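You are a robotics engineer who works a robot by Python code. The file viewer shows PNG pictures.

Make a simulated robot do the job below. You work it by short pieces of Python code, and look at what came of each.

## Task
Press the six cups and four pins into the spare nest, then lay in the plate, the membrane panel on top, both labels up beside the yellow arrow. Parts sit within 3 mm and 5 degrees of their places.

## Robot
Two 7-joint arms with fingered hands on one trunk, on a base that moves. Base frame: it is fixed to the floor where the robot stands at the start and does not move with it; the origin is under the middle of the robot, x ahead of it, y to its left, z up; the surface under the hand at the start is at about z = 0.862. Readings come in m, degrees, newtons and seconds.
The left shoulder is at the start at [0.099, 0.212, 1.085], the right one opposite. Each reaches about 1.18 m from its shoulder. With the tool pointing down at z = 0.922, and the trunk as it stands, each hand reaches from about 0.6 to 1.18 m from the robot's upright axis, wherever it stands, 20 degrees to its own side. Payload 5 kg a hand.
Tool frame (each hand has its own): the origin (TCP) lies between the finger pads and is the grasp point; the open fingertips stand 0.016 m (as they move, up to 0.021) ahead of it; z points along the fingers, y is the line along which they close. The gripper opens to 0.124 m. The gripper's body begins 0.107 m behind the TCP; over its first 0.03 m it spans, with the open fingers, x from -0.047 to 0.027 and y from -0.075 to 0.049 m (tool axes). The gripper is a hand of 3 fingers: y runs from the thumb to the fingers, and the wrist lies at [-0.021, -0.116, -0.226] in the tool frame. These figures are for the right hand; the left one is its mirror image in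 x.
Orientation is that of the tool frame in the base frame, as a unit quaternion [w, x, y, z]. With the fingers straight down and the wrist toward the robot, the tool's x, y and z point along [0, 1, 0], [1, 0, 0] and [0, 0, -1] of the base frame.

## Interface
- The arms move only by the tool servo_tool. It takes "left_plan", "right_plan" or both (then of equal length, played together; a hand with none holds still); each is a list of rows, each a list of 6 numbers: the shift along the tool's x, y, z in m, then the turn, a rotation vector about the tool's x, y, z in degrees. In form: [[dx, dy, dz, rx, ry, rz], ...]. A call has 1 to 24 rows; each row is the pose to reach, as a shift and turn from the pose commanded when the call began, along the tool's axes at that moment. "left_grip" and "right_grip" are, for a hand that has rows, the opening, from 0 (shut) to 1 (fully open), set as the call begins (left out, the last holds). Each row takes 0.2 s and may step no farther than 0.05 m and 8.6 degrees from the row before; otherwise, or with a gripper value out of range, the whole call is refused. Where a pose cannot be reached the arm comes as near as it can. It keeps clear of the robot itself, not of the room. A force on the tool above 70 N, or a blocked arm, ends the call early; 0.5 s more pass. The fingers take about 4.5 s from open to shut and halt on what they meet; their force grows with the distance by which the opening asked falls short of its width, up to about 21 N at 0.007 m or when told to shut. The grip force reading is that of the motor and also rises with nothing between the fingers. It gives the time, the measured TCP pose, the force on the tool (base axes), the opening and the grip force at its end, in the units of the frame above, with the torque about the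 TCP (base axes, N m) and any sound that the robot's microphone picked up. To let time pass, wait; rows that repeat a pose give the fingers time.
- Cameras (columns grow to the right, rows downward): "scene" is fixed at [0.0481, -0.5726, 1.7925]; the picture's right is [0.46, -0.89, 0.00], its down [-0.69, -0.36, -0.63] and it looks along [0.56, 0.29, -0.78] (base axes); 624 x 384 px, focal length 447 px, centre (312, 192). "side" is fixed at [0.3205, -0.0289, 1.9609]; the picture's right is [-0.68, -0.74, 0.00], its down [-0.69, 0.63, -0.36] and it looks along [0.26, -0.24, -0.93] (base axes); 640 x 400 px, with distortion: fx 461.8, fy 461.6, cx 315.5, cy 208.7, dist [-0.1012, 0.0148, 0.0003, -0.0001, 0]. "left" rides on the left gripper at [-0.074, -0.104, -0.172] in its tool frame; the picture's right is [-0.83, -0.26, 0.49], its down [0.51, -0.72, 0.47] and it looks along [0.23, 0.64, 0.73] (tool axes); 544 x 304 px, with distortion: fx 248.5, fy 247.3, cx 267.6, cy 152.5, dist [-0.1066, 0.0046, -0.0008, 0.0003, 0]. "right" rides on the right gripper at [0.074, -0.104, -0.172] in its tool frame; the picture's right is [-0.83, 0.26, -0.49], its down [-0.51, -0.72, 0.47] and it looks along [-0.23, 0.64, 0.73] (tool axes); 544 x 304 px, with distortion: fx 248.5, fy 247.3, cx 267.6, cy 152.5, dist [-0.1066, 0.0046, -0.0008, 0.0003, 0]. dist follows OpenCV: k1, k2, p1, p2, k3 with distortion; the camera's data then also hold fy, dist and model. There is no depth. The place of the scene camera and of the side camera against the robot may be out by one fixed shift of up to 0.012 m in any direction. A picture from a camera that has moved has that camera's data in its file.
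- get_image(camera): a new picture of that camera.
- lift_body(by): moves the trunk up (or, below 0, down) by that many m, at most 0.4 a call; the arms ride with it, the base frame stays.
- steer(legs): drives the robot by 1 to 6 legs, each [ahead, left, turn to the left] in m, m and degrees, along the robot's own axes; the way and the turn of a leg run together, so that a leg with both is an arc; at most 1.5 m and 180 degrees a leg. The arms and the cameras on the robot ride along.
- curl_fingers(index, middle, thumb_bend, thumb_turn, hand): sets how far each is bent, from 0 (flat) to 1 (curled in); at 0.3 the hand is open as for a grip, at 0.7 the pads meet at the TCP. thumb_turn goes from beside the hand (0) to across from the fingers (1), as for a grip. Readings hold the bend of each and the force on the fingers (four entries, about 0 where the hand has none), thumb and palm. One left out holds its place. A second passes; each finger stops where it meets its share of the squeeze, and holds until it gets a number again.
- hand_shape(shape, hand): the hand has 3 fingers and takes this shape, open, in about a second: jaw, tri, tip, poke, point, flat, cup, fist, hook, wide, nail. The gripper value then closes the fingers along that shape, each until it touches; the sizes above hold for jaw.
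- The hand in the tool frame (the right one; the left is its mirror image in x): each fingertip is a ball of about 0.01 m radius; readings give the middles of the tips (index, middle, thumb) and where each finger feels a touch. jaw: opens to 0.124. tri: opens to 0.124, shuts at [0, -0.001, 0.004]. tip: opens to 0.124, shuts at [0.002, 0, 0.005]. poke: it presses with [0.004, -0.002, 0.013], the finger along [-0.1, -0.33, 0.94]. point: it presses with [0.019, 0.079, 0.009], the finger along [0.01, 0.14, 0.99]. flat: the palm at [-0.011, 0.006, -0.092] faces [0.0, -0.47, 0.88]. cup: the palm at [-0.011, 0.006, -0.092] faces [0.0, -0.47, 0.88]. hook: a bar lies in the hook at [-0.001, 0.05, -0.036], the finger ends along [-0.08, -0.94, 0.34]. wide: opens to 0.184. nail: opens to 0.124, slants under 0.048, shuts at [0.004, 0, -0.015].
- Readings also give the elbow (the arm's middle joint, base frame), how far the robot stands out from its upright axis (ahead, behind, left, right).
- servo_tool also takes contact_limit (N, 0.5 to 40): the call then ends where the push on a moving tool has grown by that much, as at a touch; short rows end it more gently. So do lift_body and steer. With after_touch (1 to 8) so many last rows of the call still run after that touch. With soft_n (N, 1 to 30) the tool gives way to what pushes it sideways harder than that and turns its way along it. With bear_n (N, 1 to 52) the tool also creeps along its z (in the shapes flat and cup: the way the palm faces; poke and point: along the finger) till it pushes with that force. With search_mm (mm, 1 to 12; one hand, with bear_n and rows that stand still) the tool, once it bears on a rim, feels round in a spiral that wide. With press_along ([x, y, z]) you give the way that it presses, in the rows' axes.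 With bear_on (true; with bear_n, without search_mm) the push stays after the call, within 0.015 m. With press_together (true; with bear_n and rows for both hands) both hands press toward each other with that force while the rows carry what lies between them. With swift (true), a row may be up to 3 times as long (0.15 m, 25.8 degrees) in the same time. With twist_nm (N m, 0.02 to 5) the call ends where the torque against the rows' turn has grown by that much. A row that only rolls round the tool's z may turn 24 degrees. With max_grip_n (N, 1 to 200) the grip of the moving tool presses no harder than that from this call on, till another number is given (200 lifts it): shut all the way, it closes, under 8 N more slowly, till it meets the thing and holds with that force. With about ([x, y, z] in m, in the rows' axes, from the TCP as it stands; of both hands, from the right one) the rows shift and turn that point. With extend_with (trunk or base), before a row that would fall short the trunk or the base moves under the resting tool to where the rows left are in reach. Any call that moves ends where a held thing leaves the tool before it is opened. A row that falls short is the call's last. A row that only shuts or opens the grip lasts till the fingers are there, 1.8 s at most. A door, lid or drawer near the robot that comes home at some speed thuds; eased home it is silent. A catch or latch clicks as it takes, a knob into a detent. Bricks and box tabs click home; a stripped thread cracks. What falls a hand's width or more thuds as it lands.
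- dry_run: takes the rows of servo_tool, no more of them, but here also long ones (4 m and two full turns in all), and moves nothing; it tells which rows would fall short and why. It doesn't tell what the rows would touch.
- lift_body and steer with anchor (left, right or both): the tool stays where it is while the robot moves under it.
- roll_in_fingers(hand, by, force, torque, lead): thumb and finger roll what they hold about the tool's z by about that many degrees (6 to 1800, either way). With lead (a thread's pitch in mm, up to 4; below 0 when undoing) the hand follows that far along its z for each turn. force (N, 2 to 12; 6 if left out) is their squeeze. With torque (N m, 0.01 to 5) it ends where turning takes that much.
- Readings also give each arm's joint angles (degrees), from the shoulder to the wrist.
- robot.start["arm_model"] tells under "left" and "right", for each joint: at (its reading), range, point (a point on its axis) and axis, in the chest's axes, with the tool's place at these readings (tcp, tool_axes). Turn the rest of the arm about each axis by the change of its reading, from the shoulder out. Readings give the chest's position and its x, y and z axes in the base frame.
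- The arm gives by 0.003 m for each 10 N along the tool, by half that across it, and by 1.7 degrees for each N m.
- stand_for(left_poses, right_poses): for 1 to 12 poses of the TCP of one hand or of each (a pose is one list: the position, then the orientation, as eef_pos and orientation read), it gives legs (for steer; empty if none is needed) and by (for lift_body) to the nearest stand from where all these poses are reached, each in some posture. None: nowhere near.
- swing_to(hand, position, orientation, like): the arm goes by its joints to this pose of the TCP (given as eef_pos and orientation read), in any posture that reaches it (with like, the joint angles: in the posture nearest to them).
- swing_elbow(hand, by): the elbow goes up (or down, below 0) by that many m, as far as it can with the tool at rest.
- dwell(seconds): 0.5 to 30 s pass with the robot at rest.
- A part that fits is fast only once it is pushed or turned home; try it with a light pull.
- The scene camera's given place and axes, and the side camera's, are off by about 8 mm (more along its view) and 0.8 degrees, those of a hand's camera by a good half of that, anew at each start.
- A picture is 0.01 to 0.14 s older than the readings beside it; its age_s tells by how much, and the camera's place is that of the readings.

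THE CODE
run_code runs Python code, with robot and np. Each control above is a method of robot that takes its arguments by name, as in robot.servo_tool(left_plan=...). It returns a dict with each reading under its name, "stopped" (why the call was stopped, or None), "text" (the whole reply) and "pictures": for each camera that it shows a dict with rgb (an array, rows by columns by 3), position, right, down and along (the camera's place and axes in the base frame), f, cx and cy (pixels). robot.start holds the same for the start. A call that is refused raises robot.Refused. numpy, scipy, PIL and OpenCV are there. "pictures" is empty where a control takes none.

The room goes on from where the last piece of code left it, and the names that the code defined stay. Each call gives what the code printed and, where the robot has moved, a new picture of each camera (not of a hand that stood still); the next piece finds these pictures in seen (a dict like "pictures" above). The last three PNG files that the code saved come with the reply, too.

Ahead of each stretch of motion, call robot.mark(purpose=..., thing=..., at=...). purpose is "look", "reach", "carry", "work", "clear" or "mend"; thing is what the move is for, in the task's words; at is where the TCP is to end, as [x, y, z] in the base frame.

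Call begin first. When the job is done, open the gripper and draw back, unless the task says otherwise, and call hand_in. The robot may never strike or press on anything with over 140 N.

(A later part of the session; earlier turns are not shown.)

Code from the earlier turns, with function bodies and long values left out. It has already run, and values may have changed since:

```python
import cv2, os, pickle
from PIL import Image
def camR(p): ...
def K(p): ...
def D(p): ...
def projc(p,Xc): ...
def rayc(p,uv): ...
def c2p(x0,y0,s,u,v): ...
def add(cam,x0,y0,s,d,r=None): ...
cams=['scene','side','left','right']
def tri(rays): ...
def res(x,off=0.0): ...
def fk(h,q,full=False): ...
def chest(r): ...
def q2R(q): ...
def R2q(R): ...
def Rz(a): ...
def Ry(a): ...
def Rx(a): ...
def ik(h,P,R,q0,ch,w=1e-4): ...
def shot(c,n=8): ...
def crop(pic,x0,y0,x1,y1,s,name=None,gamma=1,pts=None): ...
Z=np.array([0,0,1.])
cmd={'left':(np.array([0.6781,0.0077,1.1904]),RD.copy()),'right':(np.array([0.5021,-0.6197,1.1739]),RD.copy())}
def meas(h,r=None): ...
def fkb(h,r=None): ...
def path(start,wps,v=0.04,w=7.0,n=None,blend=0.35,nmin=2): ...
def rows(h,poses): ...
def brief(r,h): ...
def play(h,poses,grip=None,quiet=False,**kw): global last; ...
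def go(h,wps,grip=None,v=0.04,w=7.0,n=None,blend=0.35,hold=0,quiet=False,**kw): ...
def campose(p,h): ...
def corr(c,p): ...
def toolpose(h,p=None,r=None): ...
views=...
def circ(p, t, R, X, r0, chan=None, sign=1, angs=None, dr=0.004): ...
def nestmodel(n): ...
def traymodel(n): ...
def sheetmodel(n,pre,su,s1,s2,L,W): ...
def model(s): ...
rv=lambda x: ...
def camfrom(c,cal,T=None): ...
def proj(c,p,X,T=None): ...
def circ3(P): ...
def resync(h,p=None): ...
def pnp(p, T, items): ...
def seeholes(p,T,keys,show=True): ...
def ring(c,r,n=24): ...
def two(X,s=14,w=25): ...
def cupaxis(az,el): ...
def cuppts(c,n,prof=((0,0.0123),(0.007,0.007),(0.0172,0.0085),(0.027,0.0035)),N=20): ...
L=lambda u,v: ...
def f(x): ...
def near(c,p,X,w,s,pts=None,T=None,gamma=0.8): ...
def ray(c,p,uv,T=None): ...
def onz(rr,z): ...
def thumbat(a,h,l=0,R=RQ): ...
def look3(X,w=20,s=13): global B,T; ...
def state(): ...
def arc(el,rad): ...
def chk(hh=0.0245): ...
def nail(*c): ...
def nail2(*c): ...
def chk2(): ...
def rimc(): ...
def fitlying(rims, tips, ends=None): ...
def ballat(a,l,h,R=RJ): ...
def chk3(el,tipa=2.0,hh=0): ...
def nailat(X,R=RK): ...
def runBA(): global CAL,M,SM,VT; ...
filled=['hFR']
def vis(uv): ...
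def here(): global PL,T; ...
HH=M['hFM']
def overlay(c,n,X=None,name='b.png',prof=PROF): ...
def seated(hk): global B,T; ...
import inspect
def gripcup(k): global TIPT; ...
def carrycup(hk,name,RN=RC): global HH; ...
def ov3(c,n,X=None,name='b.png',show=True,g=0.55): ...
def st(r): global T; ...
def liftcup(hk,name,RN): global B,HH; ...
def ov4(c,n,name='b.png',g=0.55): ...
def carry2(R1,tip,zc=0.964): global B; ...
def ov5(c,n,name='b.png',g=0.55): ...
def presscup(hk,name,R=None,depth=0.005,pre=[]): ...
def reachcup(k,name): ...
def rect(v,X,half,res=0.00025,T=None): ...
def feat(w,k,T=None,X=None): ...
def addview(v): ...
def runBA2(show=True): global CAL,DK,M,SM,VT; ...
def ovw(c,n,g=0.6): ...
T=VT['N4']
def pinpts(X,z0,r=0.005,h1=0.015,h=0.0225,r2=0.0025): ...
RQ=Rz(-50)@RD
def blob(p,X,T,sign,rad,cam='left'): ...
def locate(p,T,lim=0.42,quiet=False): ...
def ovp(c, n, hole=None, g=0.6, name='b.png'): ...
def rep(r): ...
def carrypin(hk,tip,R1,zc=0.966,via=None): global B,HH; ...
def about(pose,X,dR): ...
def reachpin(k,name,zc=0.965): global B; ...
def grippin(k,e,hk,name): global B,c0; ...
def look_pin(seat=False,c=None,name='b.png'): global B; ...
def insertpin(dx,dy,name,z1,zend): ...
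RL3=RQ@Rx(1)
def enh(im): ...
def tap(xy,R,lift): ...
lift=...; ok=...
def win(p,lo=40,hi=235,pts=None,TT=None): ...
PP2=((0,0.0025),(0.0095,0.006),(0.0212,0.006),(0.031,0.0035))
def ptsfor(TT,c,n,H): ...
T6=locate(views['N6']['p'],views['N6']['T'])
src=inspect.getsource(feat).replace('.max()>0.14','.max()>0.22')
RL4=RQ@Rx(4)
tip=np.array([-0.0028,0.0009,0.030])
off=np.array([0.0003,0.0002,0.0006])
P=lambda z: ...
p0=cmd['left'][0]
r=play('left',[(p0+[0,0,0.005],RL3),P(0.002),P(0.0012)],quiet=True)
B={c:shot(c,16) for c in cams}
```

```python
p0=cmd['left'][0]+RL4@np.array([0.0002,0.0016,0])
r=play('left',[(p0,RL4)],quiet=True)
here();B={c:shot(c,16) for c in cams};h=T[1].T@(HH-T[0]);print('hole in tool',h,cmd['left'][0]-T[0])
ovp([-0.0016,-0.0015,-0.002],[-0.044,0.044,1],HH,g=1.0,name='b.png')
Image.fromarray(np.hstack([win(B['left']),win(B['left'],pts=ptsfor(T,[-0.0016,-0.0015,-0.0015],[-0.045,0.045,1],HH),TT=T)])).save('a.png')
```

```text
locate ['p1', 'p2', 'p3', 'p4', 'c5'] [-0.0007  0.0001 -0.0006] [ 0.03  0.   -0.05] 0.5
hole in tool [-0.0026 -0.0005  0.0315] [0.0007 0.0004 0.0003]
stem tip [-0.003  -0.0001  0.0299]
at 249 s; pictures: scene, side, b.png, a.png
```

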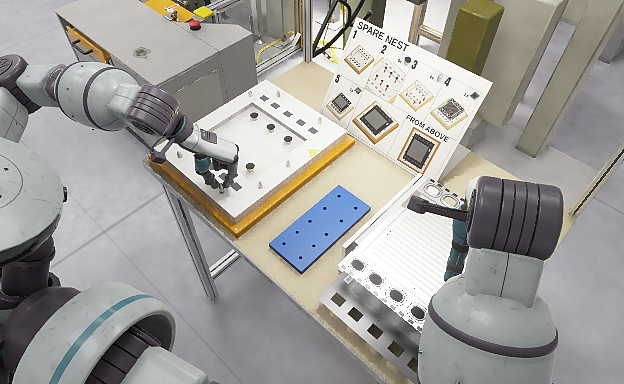

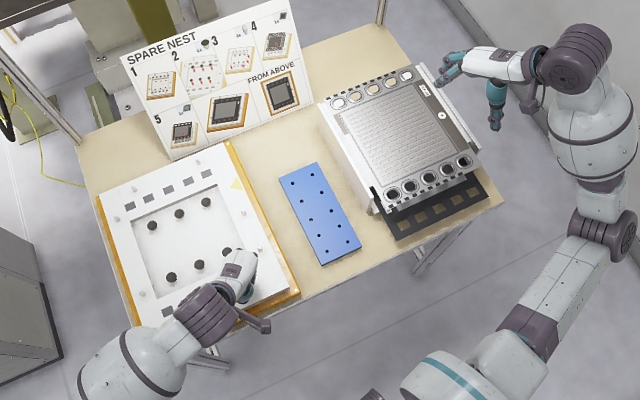

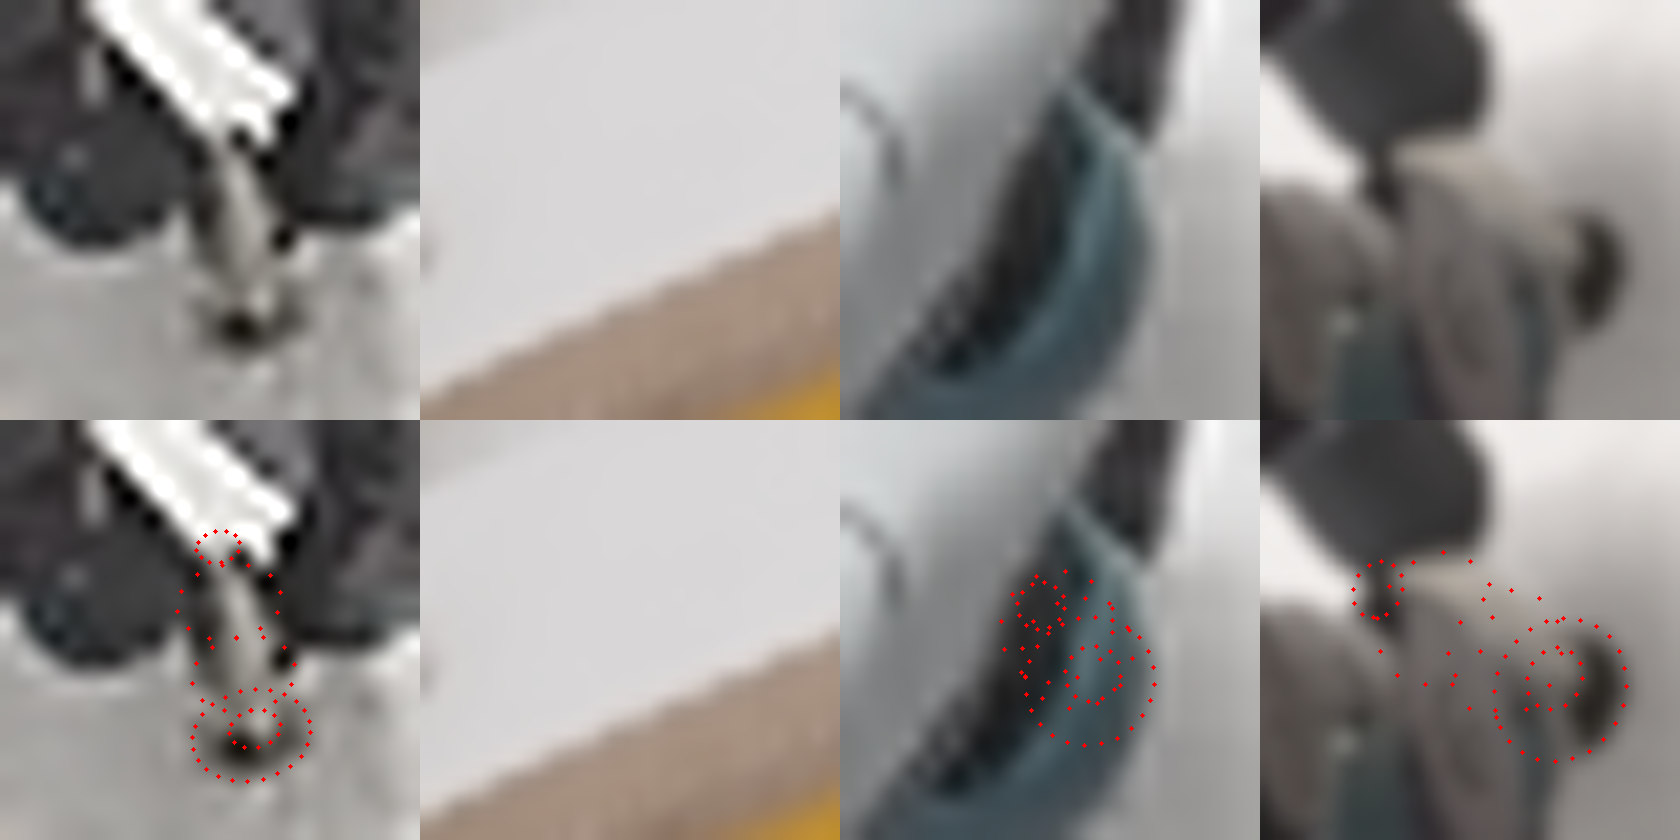

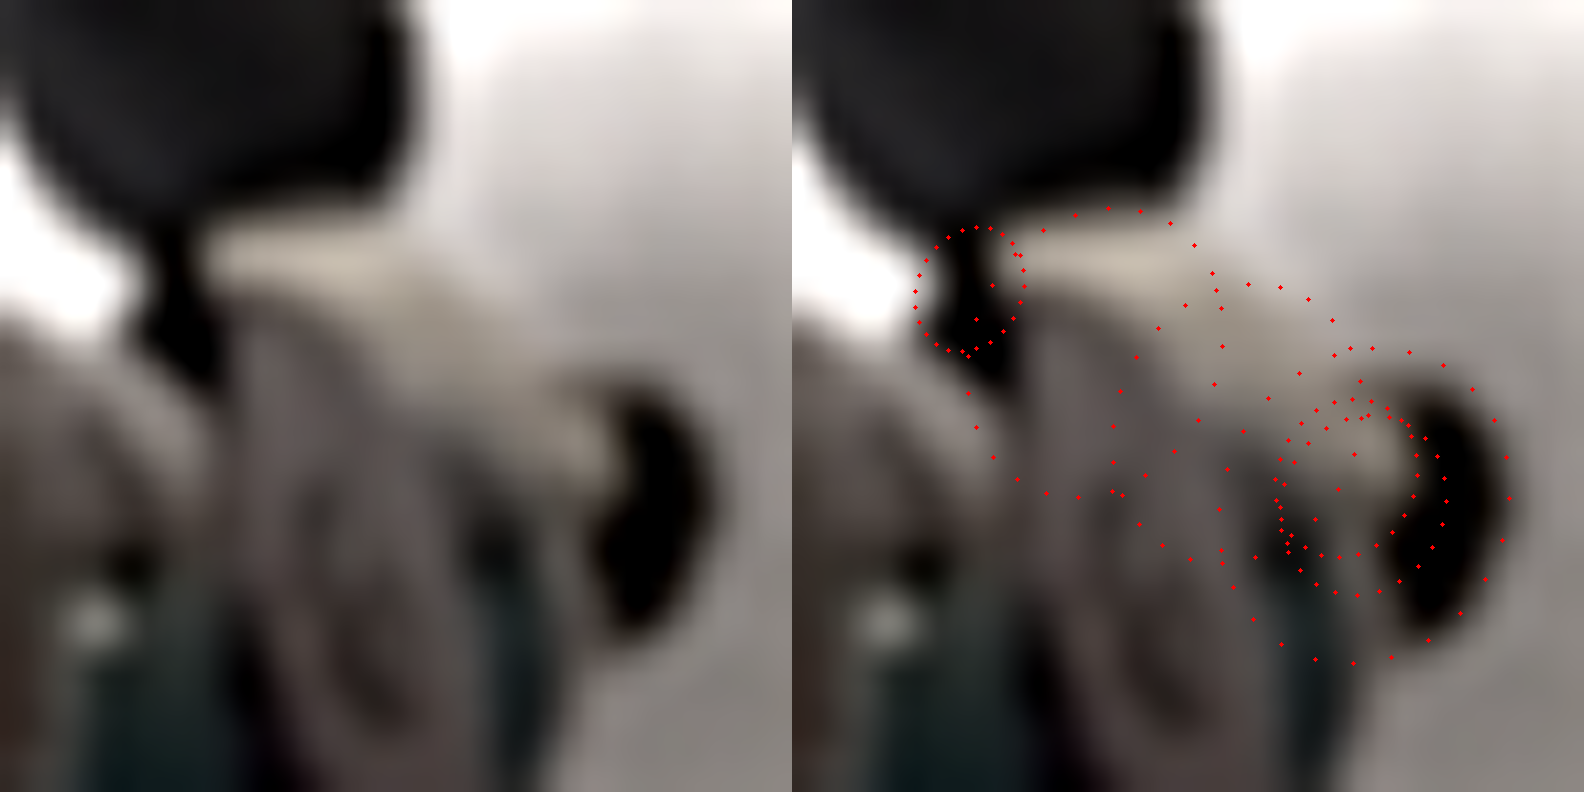

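```python
p0=cmd['left'][0]+RL4@np.array([0.0003,-0.0002,0])
r=play('left',[(p0-[0,0,z],RL4) for z in(0.001,0.003,0.0055)],quiet=True);rep(r)
look_pin(False,[-0.002,-0.001,-0.002],'a.png')
if (T[1].T@(HH-T[0]))[2]<0.028 and r['left_force'][2]<5.5:
    robot.mark(purpose='work',thing='pin 4',at=[float(v) for v in HH+[0,0,0.018]])
    p0=cmd['left'][0]+np.r_[np.array(r['left_force'][:2])*0.0003,0];sh=RL4@np.array([-0.0005,0,0])
    r=play('left',[(p0-[0,0,z]+sh*min(1,z/0.005),RL4) for z in(0.002,0.005,0.009,0.013,0.015)],grip=0,max_grip_n=16,quiet=True);rep(r)
    look_pin(True)
```

```text
250.2 None None F [-0.4 -1.3 -2.6] [9.3, 0.1, 0.0, 0.1, 9.8, 0.0] 0.0047 touch [[-0.0015, 0.0051, 0.0061], None, [-0.0015, -0.0076, 0.0057]] tips [-0.0036, 0.0124, 0.0058] [-0.0001, -0.0144, 0.0029]
   locate ['p1', 'p2', 'p3', 'p4', 'c5'] [-0.0003  0.0003 -0.0008] [ 0.05  0.01 -0.03] 0.7
hole in tool [-0.0032 -0.0003  0.0271] [ 0.0007 -0.0002 -0.0008]
stem tip [-0.002   0.0011  0.0299]
251.5 None snap F [ -2.1  -2.4 -16.6] [20.1, 0.1, 0.1, 0.0, 20.5, 0.0] 0.0049 touch [[-0.0031, 0.0064, 0.0081], None, [-0.0011, -0.0069, 0.0059]] tips [-0.0023, 0.0105, 0.0051] [0.0018, -0.0144, 0.0032]
   locate ['p1', 'p2', 'p3', 'p4', 'c5', 'sN3'] [-0.0005  0.0001 -0.0004] [ 0.11  0.01 -0.12] 1.0
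hole in tool [-0.0026 -0.0012  0.0177] [ 0.0004  0.0003 -0.0064]
stem tip [-0.0026 -0.0005  0.0274]
at 252 s; pictures: scene, left, side, a.png, b.png
```

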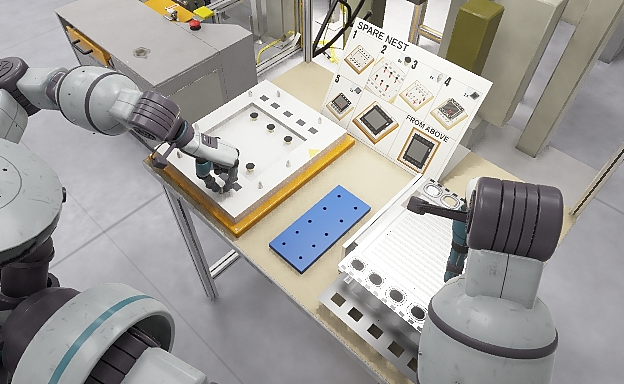

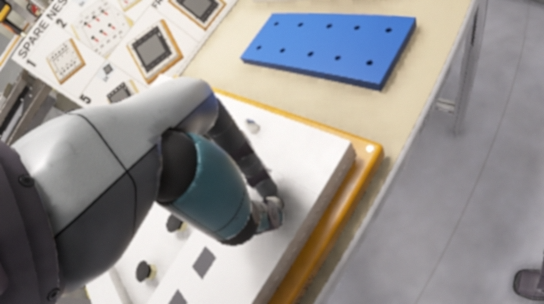

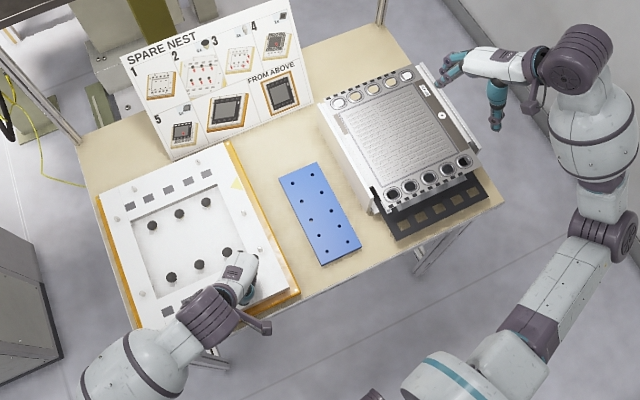

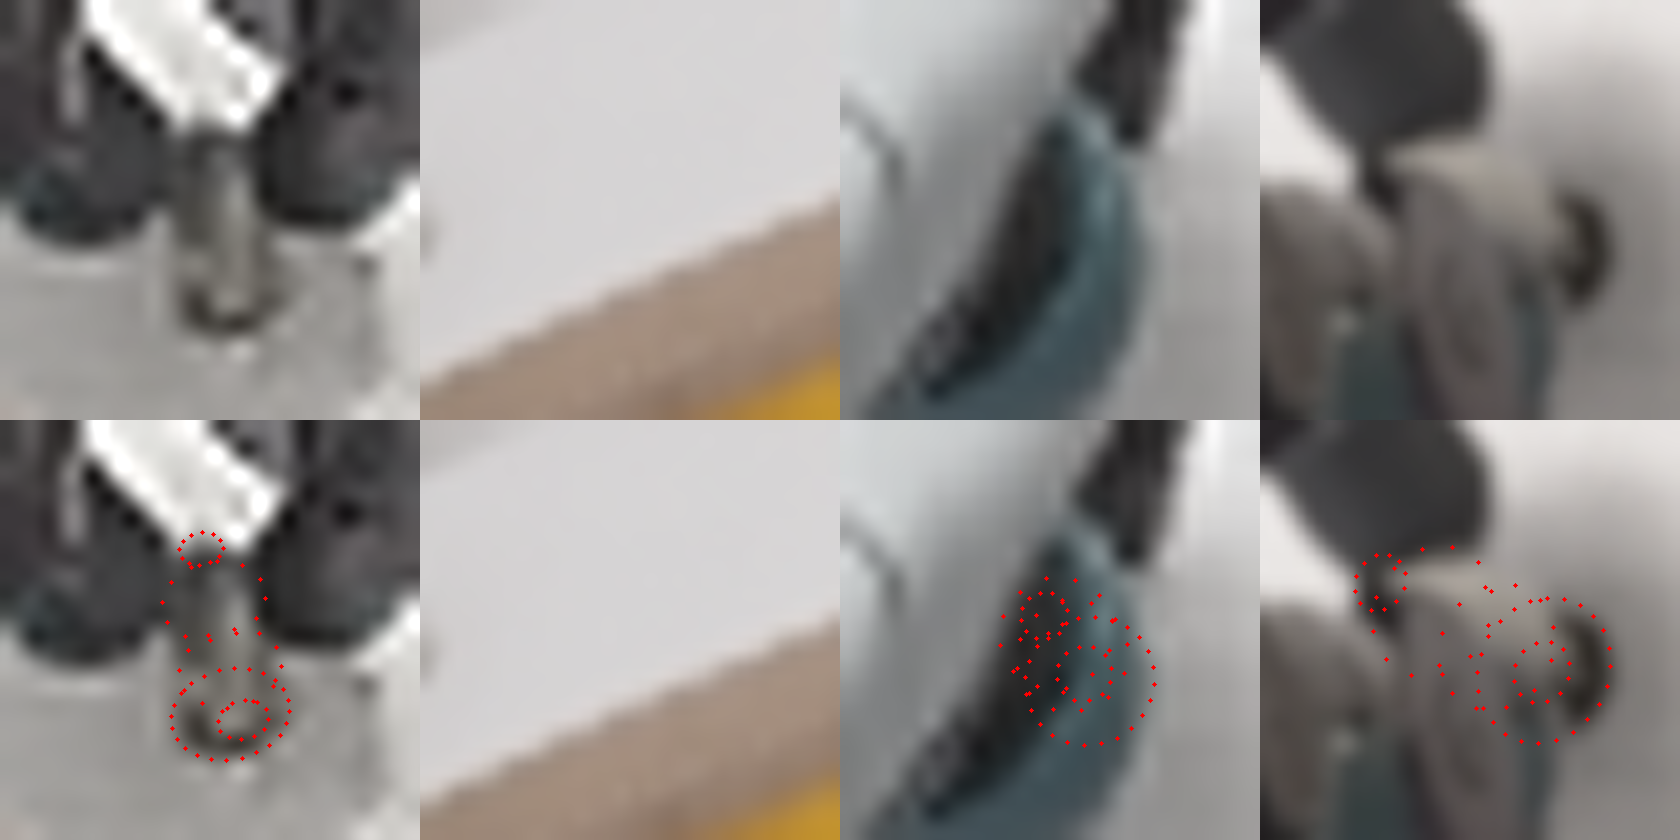

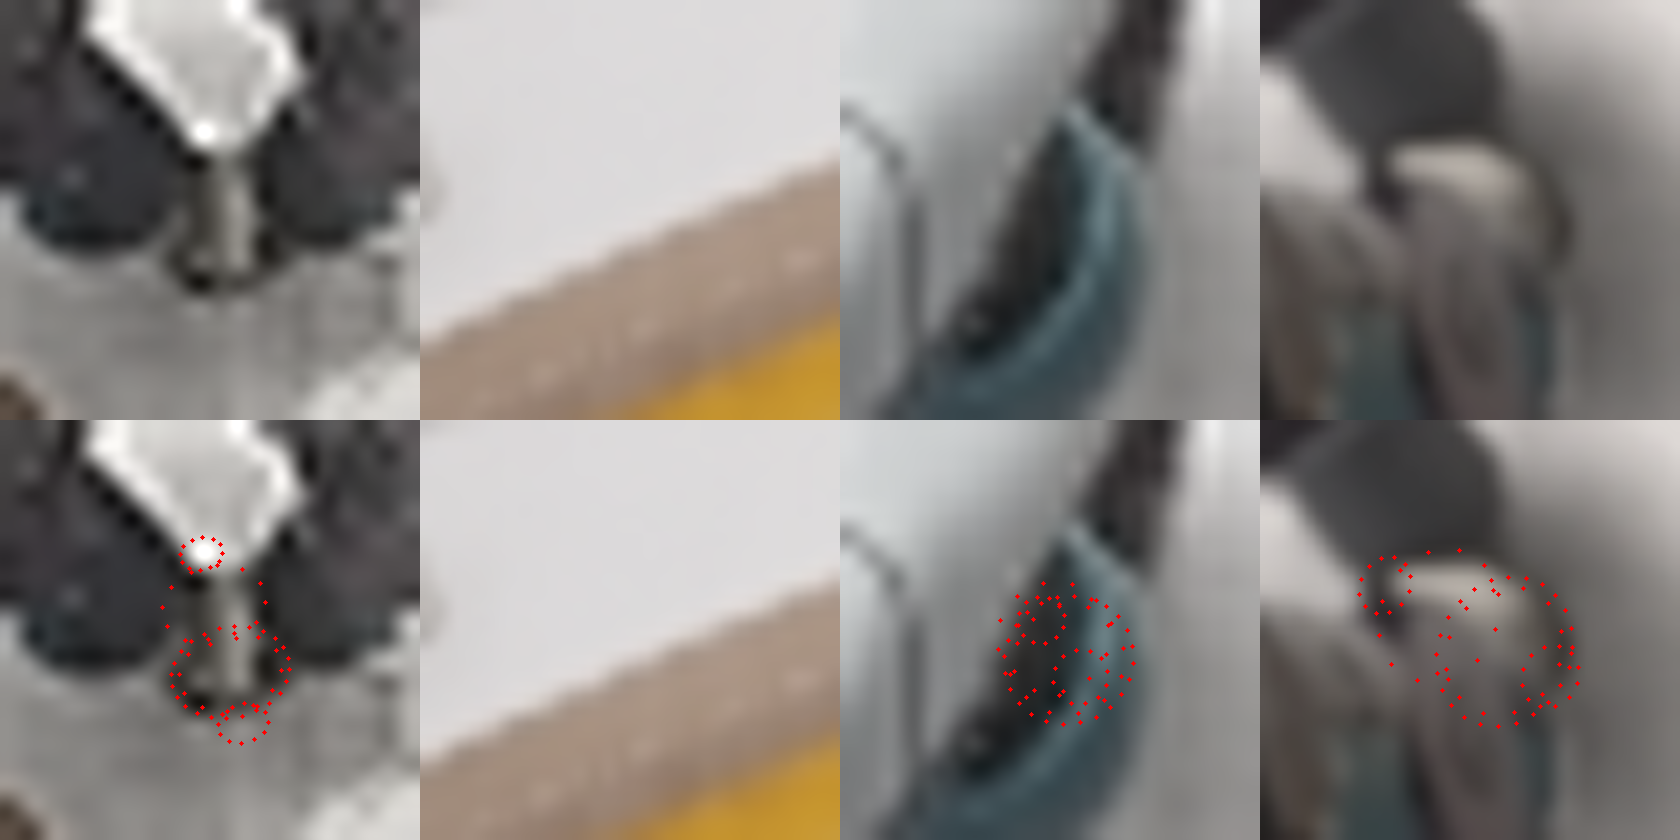

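```python
filled.append('pNR');p0=cmd['left'][0]
r=play('left',[(p0+[0,0,z],RL4) for z in(0.005,0.009,0.0115,0.0115)],quiet=True);rep(r)
here();print(T[1].T@(HH-T[0]),r['left_force'])
if r['left_force'][2]<-2.5:
    robot.mark(purpose='clear',thing='pin 4',at=[float(p0[0]),float(p0[1]),0.985])
    r=play('left',[(p0+[0,0,z],RL4) for z in(0.0115,0.0115,0.012,0.018,0.035,0.05,0.06)],grip=0.25,quiet=True);rep(r)
B={c:shot(c,12) for c in cams}
crop(B['side'],290,40,520,260,6,'a.png');crop(B['scene'],300,160,500,384,6,'b.png');crop(B['right'],20,80,330,304,5,'c.png')
```

```text
252.9 None None F [-0.1 -0.1  1. ] [11.7, 0.1, 0.0, 0.0, 11.7, 0.1] 0.0035 touch [[-0.0011, 0.0042, 0.0069], None, [-0.0009, -0.0063, 0.0054]] tips [-0.0028, 0.0103, 0.0043] [0.0002, -0.0132, 0.0028]
   locate ['p1', 'p2', 'p3', 'p4', 'c5', 'sN3'] [-0.0002  0.     -0.0002] [ 0.06 -0.   -0.15] 0.5
[-0.0029 -0.001   0.022 ] [-0.2, 0.1, -1.0]
at 253 s; pictures: scene, left, side, a.png, b.png, c.png
```

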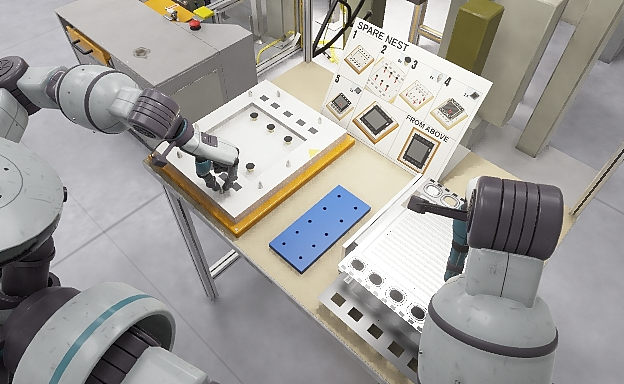

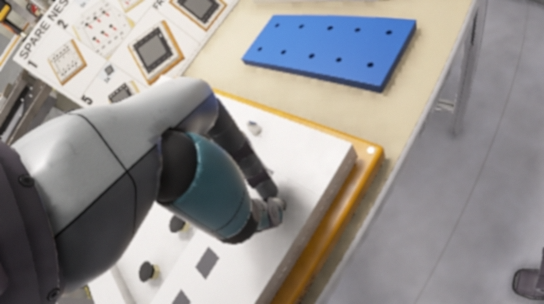

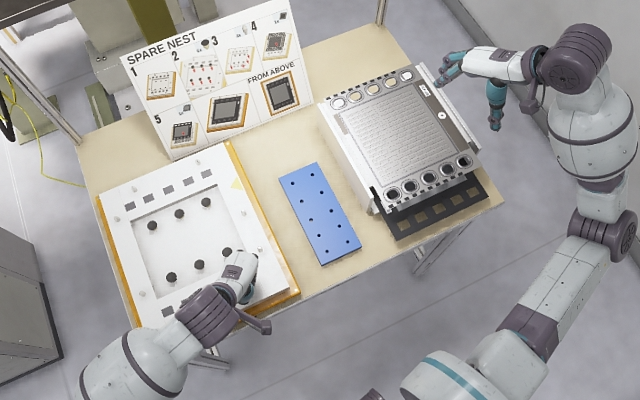

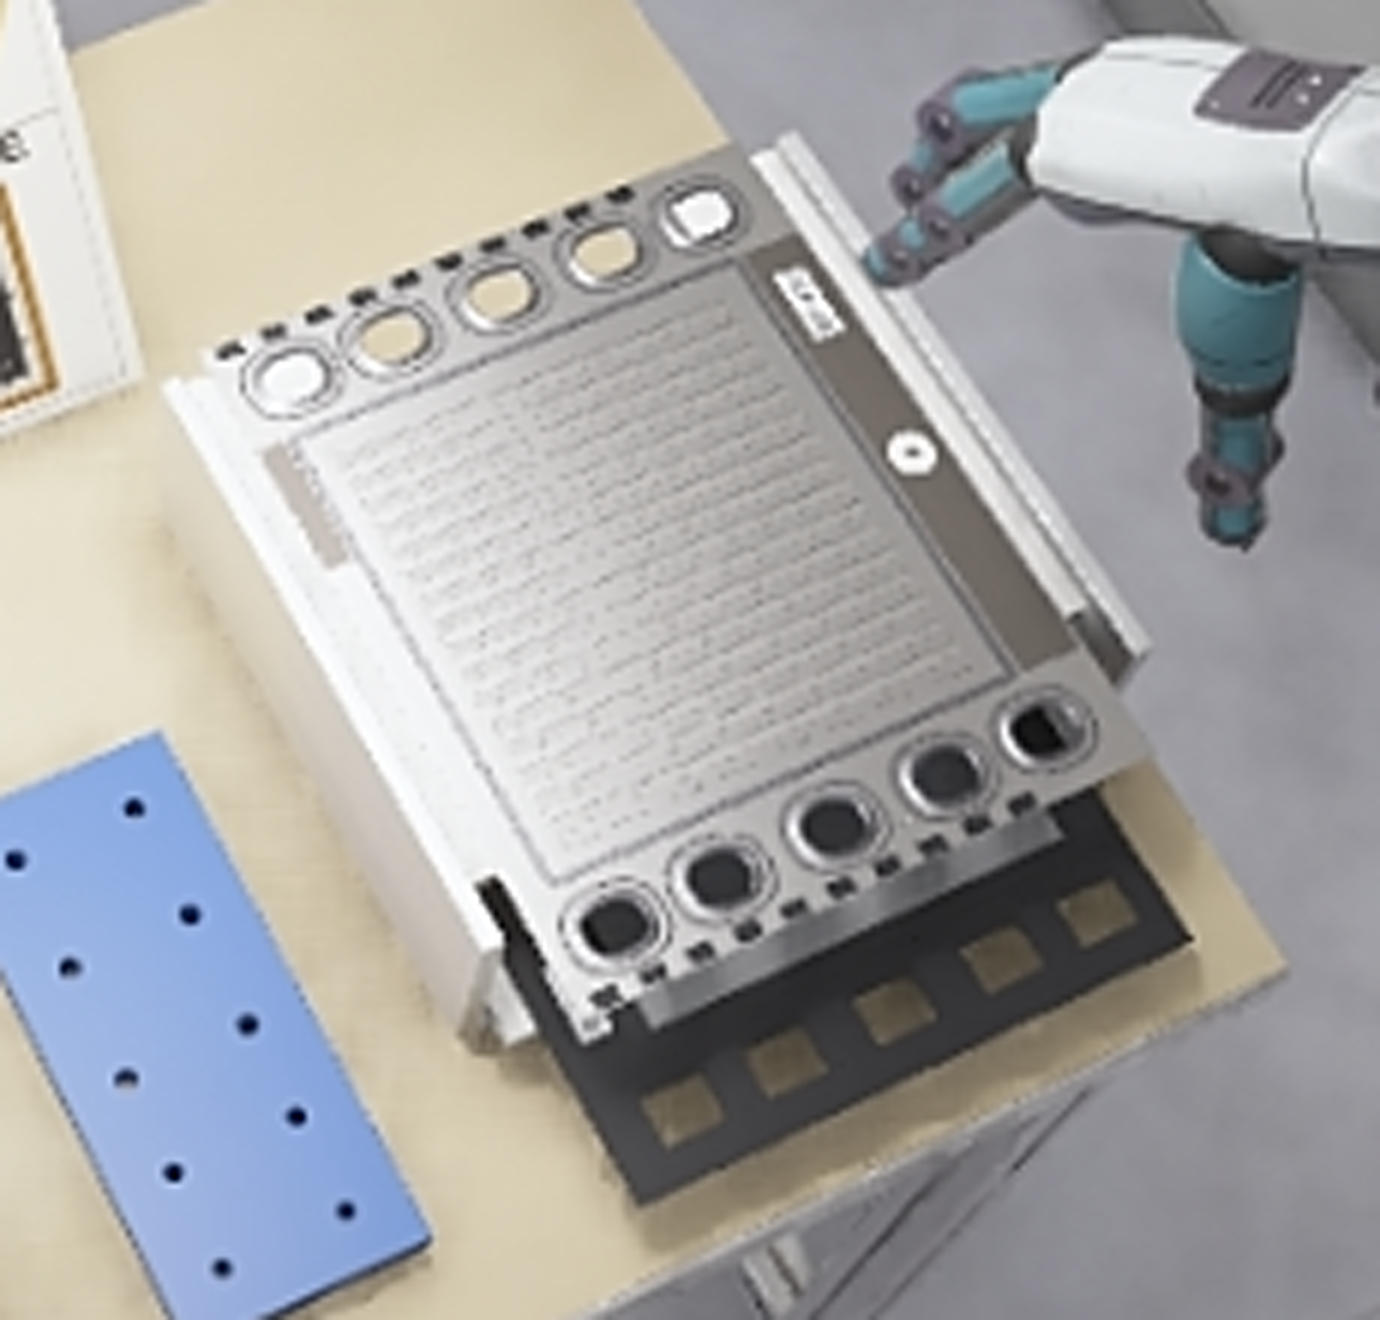

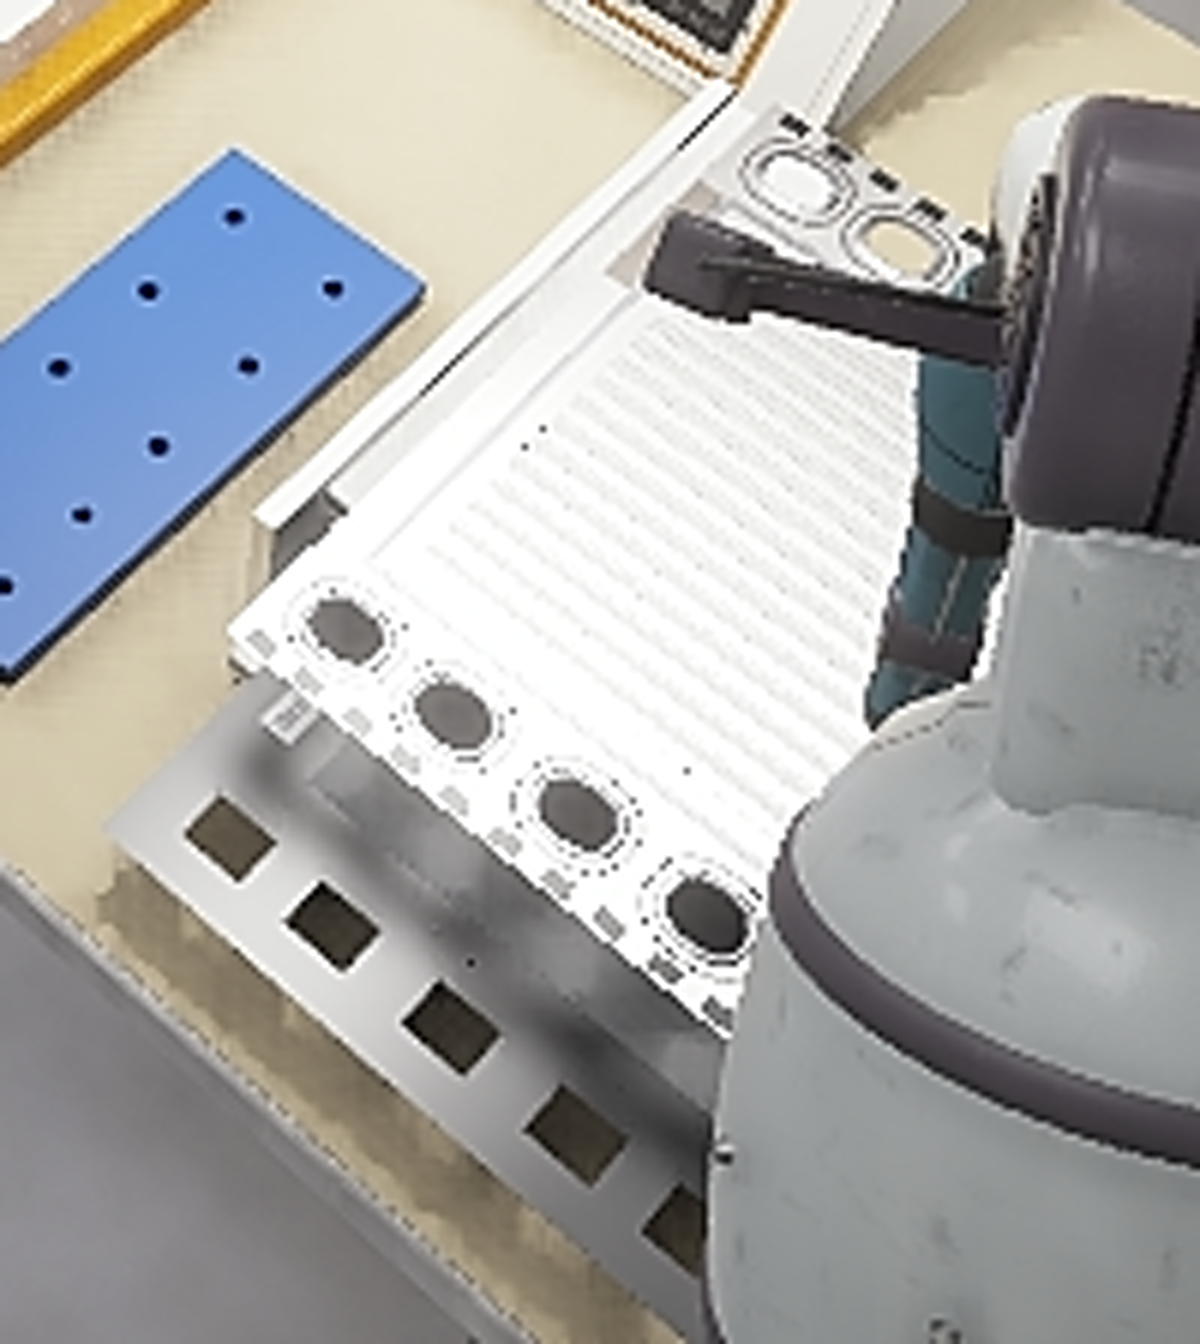

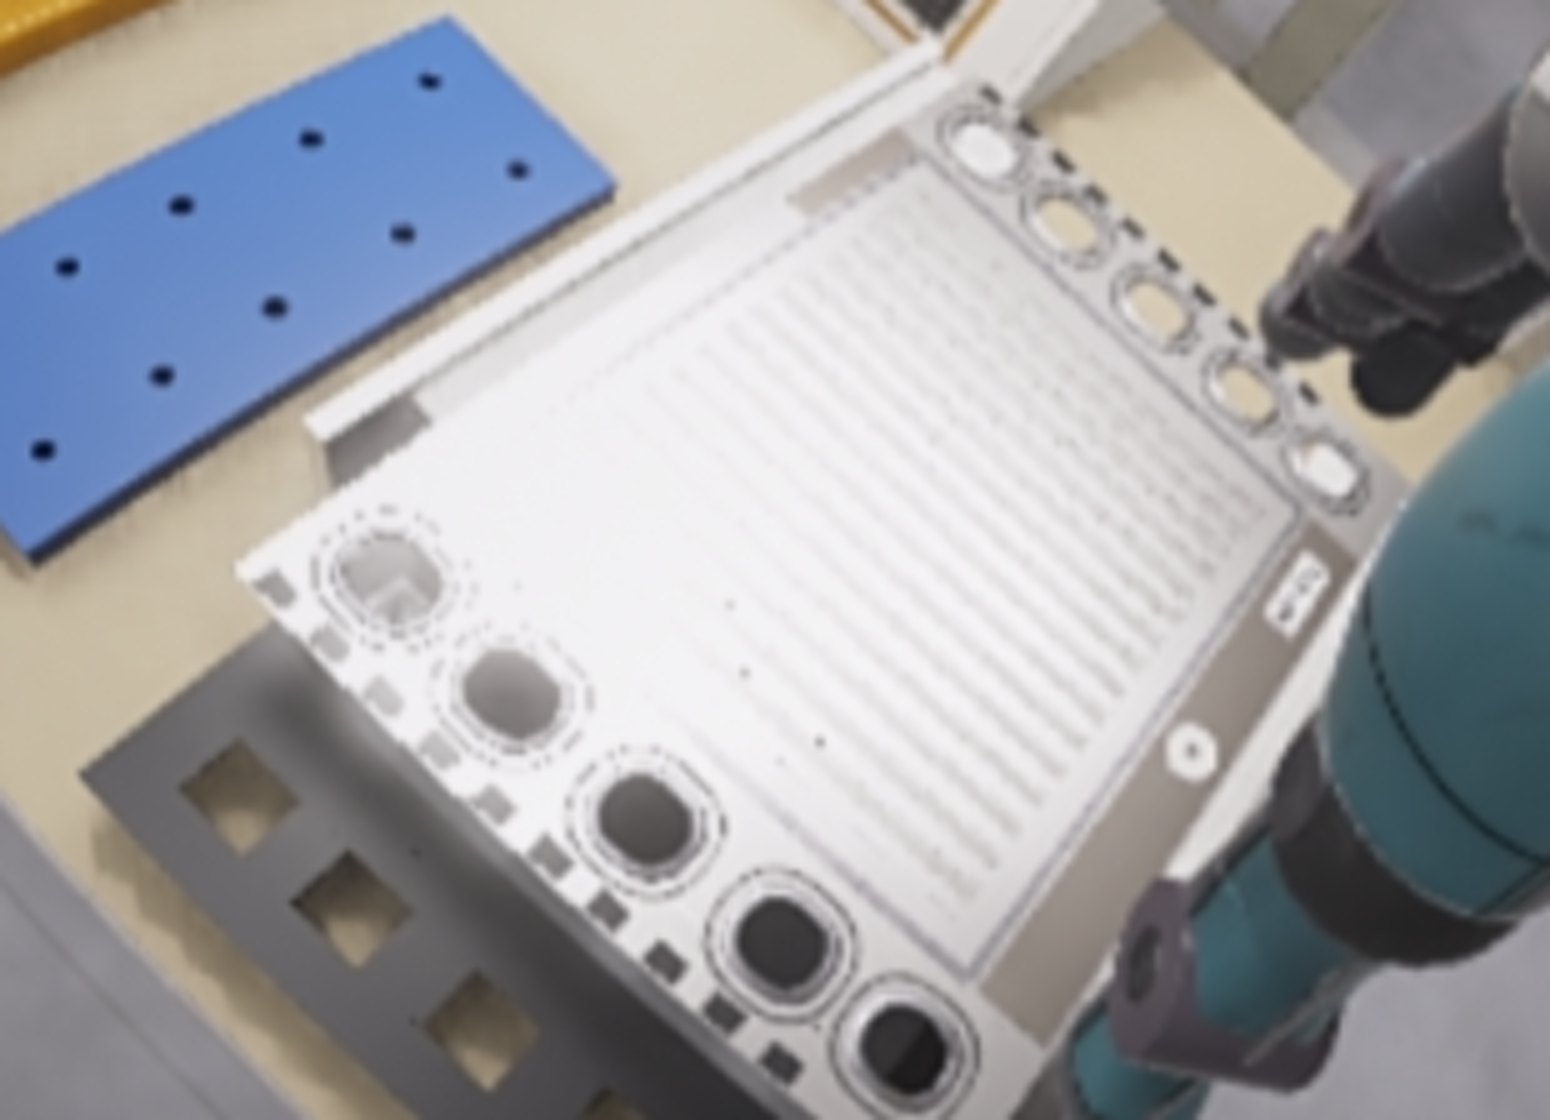

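```python
look_pin(True)
Image.fromarray(np.hstack([win(B['left']),win(B['left'],pts=ptsfor(T,T[1].T@(HH+[0,0,0.0212]-T[0]),T[1].T@-Z,HH),TT=T)])).save('a.png')
```

```text
locate ['p1', 'p2', 'p3', 'p4', 'c5', 'sN3'] [-0.0002 -0.     -0.0002] [ 0.06 -0.   -0.15] 0.5
hole in tool [-0.0029 -0.001   0.022 ] [0.     0.0002 0.0008]
stem tip [-0.0029 -0.0003  0.0318]
at 253 s; pictures: b.png, a.png
```

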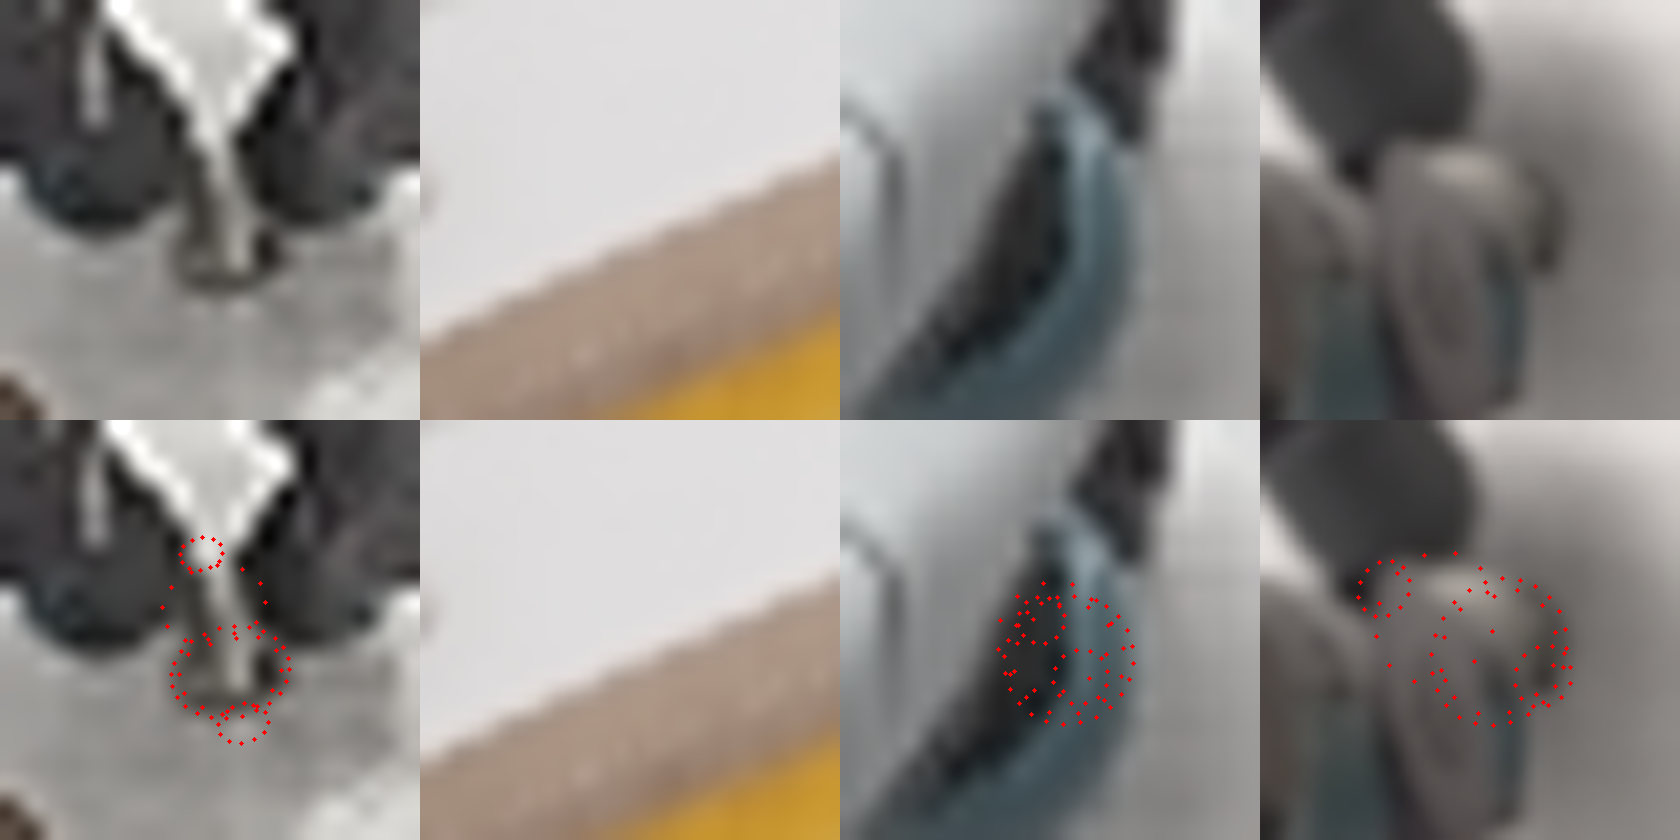

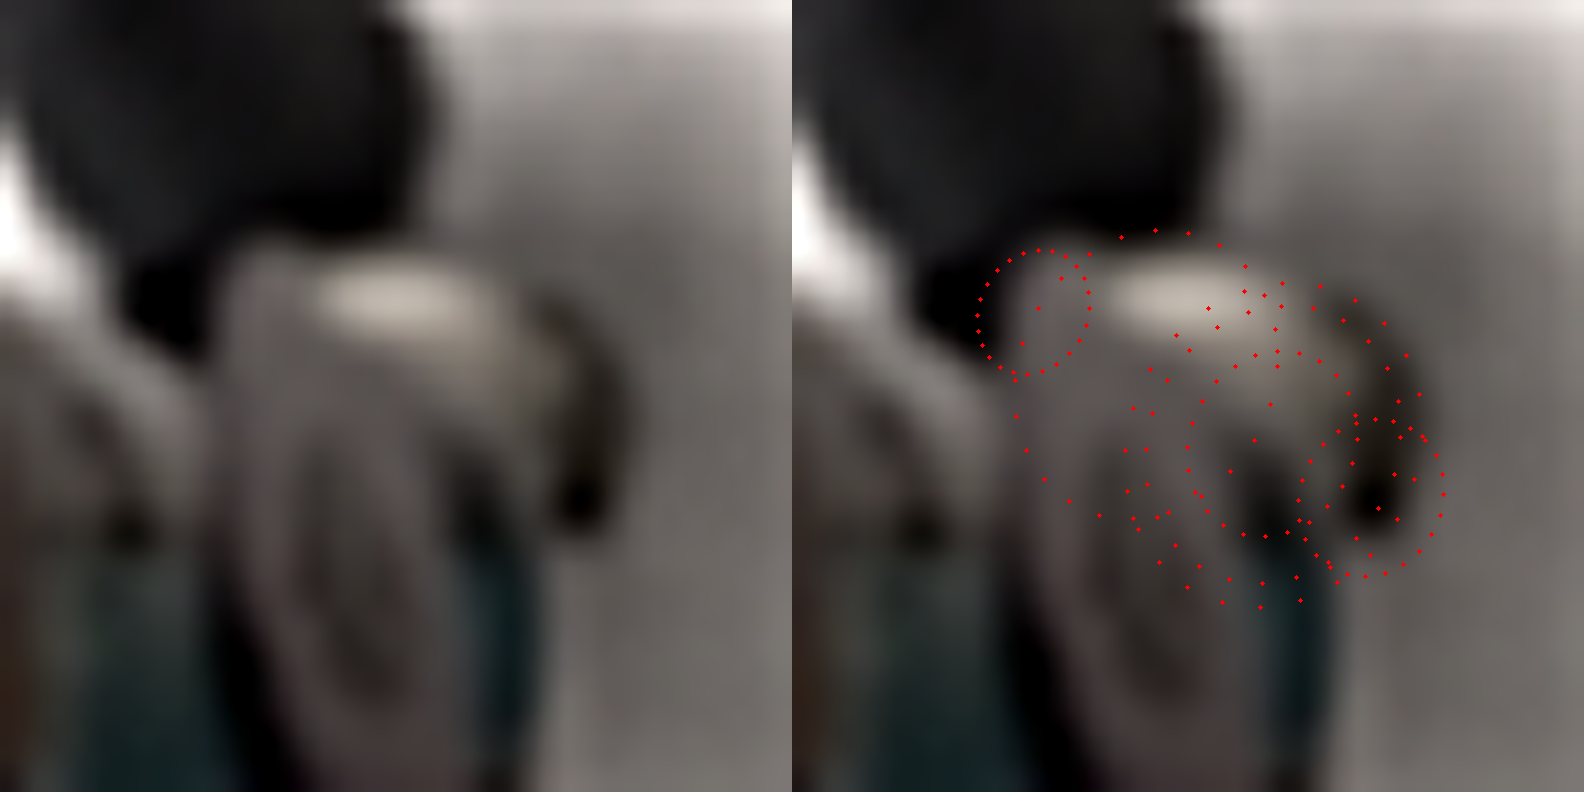

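```python
p0=cmd['left'][0]
robot.mark(purpose='clear',thing='pin 4',at=[float(p0[0]),float(p0[1]),1.0])
r=play('left',[(p0+[0,0,z],RL4) for z in(0.0005,0.001,0.003,0.01,0.026,0.046,0.058,0.063)],grip=0.4,quiet=True);rep(r)
here();B={c:shot(c,12) for c in cams}
views['N7']={'cam':'left','p':B['left'],'T':toolpose('left',B['left'])};addview('N7')
def ortho(c,p,X,half,TT=None,res=0.0005):
    return np.clip(rect({'cam':c,'p':p},X,half,res,TT)[0],0,255).astype(np.uint8)
Image.fromarray(np.vstack([np.hstack([near(c,B[c],M[k]+[0,0,0.01],w,s,pinpts(M[k],0.9145,0.006,0.012,0.0212) if sh else None,T if c=='left' else None,1) for k,c,w,s in[('pNR','left',20,10),('pRN','left',20,10),('pNR','scene',10,20),('pRN','scene',10,20)]]) for sh in(0,1)])).save('a.png')
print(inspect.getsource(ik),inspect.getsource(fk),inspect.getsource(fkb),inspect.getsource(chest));print(robot.start['arm_model']['right'])
```

```text
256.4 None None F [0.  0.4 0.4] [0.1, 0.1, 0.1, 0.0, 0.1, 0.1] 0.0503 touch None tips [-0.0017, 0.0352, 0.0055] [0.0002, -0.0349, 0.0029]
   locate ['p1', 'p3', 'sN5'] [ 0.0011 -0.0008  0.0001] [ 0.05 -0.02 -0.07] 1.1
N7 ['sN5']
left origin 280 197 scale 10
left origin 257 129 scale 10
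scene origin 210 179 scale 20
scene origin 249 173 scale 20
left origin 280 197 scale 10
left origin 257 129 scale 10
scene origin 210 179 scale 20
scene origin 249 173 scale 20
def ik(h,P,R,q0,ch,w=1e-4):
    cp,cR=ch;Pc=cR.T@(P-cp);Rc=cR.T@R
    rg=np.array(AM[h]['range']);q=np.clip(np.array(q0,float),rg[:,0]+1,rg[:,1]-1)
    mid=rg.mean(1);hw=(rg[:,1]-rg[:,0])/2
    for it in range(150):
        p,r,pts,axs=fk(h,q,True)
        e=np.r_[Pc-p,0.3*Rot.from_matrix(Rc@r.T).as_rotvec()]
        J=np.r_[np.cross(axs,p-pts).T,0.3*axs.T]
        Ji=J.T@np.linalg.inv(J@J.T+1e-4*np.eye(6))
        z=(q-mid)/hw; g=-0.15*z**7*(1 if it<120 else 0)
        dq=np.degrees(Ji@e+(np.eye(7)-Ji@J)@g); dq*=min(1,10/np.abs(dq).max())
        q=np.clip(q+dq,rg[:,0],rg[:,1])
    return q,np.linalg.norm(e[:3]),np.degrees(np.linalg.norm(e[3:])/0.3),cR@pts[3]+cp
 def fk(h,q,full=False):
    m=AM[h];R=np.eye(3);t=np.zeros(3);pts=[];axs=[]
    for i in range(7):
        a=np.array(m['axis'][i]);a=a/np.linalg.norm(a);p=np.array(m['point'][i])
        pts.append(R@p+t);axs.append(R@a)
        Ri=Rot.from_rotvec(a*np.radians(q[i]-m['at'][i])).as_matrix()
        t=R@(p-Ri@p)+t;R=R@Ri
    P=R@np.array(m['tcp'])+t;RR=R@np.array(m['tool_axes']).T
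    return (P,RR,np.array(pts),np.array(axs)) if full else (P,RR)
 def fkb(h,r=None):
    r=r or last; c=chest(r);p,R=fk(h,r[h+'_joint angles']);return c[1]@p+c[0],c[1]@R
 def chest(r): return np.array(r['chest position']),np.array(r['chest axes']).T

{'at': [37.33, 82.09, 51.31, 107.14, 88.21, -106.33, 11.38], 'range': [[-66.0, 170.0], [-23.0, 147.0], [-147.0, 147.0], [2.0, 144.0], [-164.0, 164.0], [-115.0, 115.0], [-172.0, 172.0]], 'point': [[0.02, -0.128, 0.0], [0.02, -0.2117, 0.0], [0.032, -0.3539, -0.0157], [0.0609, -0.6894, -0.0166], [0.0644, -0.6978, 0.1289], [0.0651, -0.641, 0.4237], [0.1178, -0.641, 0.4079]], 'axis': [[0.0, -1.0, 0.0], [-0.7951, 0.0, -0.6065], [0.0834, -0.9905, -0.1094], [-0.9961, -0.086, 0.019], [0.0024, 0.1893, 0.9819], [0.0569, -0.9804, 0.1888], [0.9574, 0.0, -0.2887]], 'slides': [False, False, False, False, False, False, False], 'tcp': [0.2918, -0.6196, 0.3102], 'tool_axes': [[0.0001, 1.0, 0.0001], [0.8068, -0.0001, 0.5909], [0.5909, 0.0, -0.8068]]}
at 256 s; pictures: scene, left, side, a.png
```

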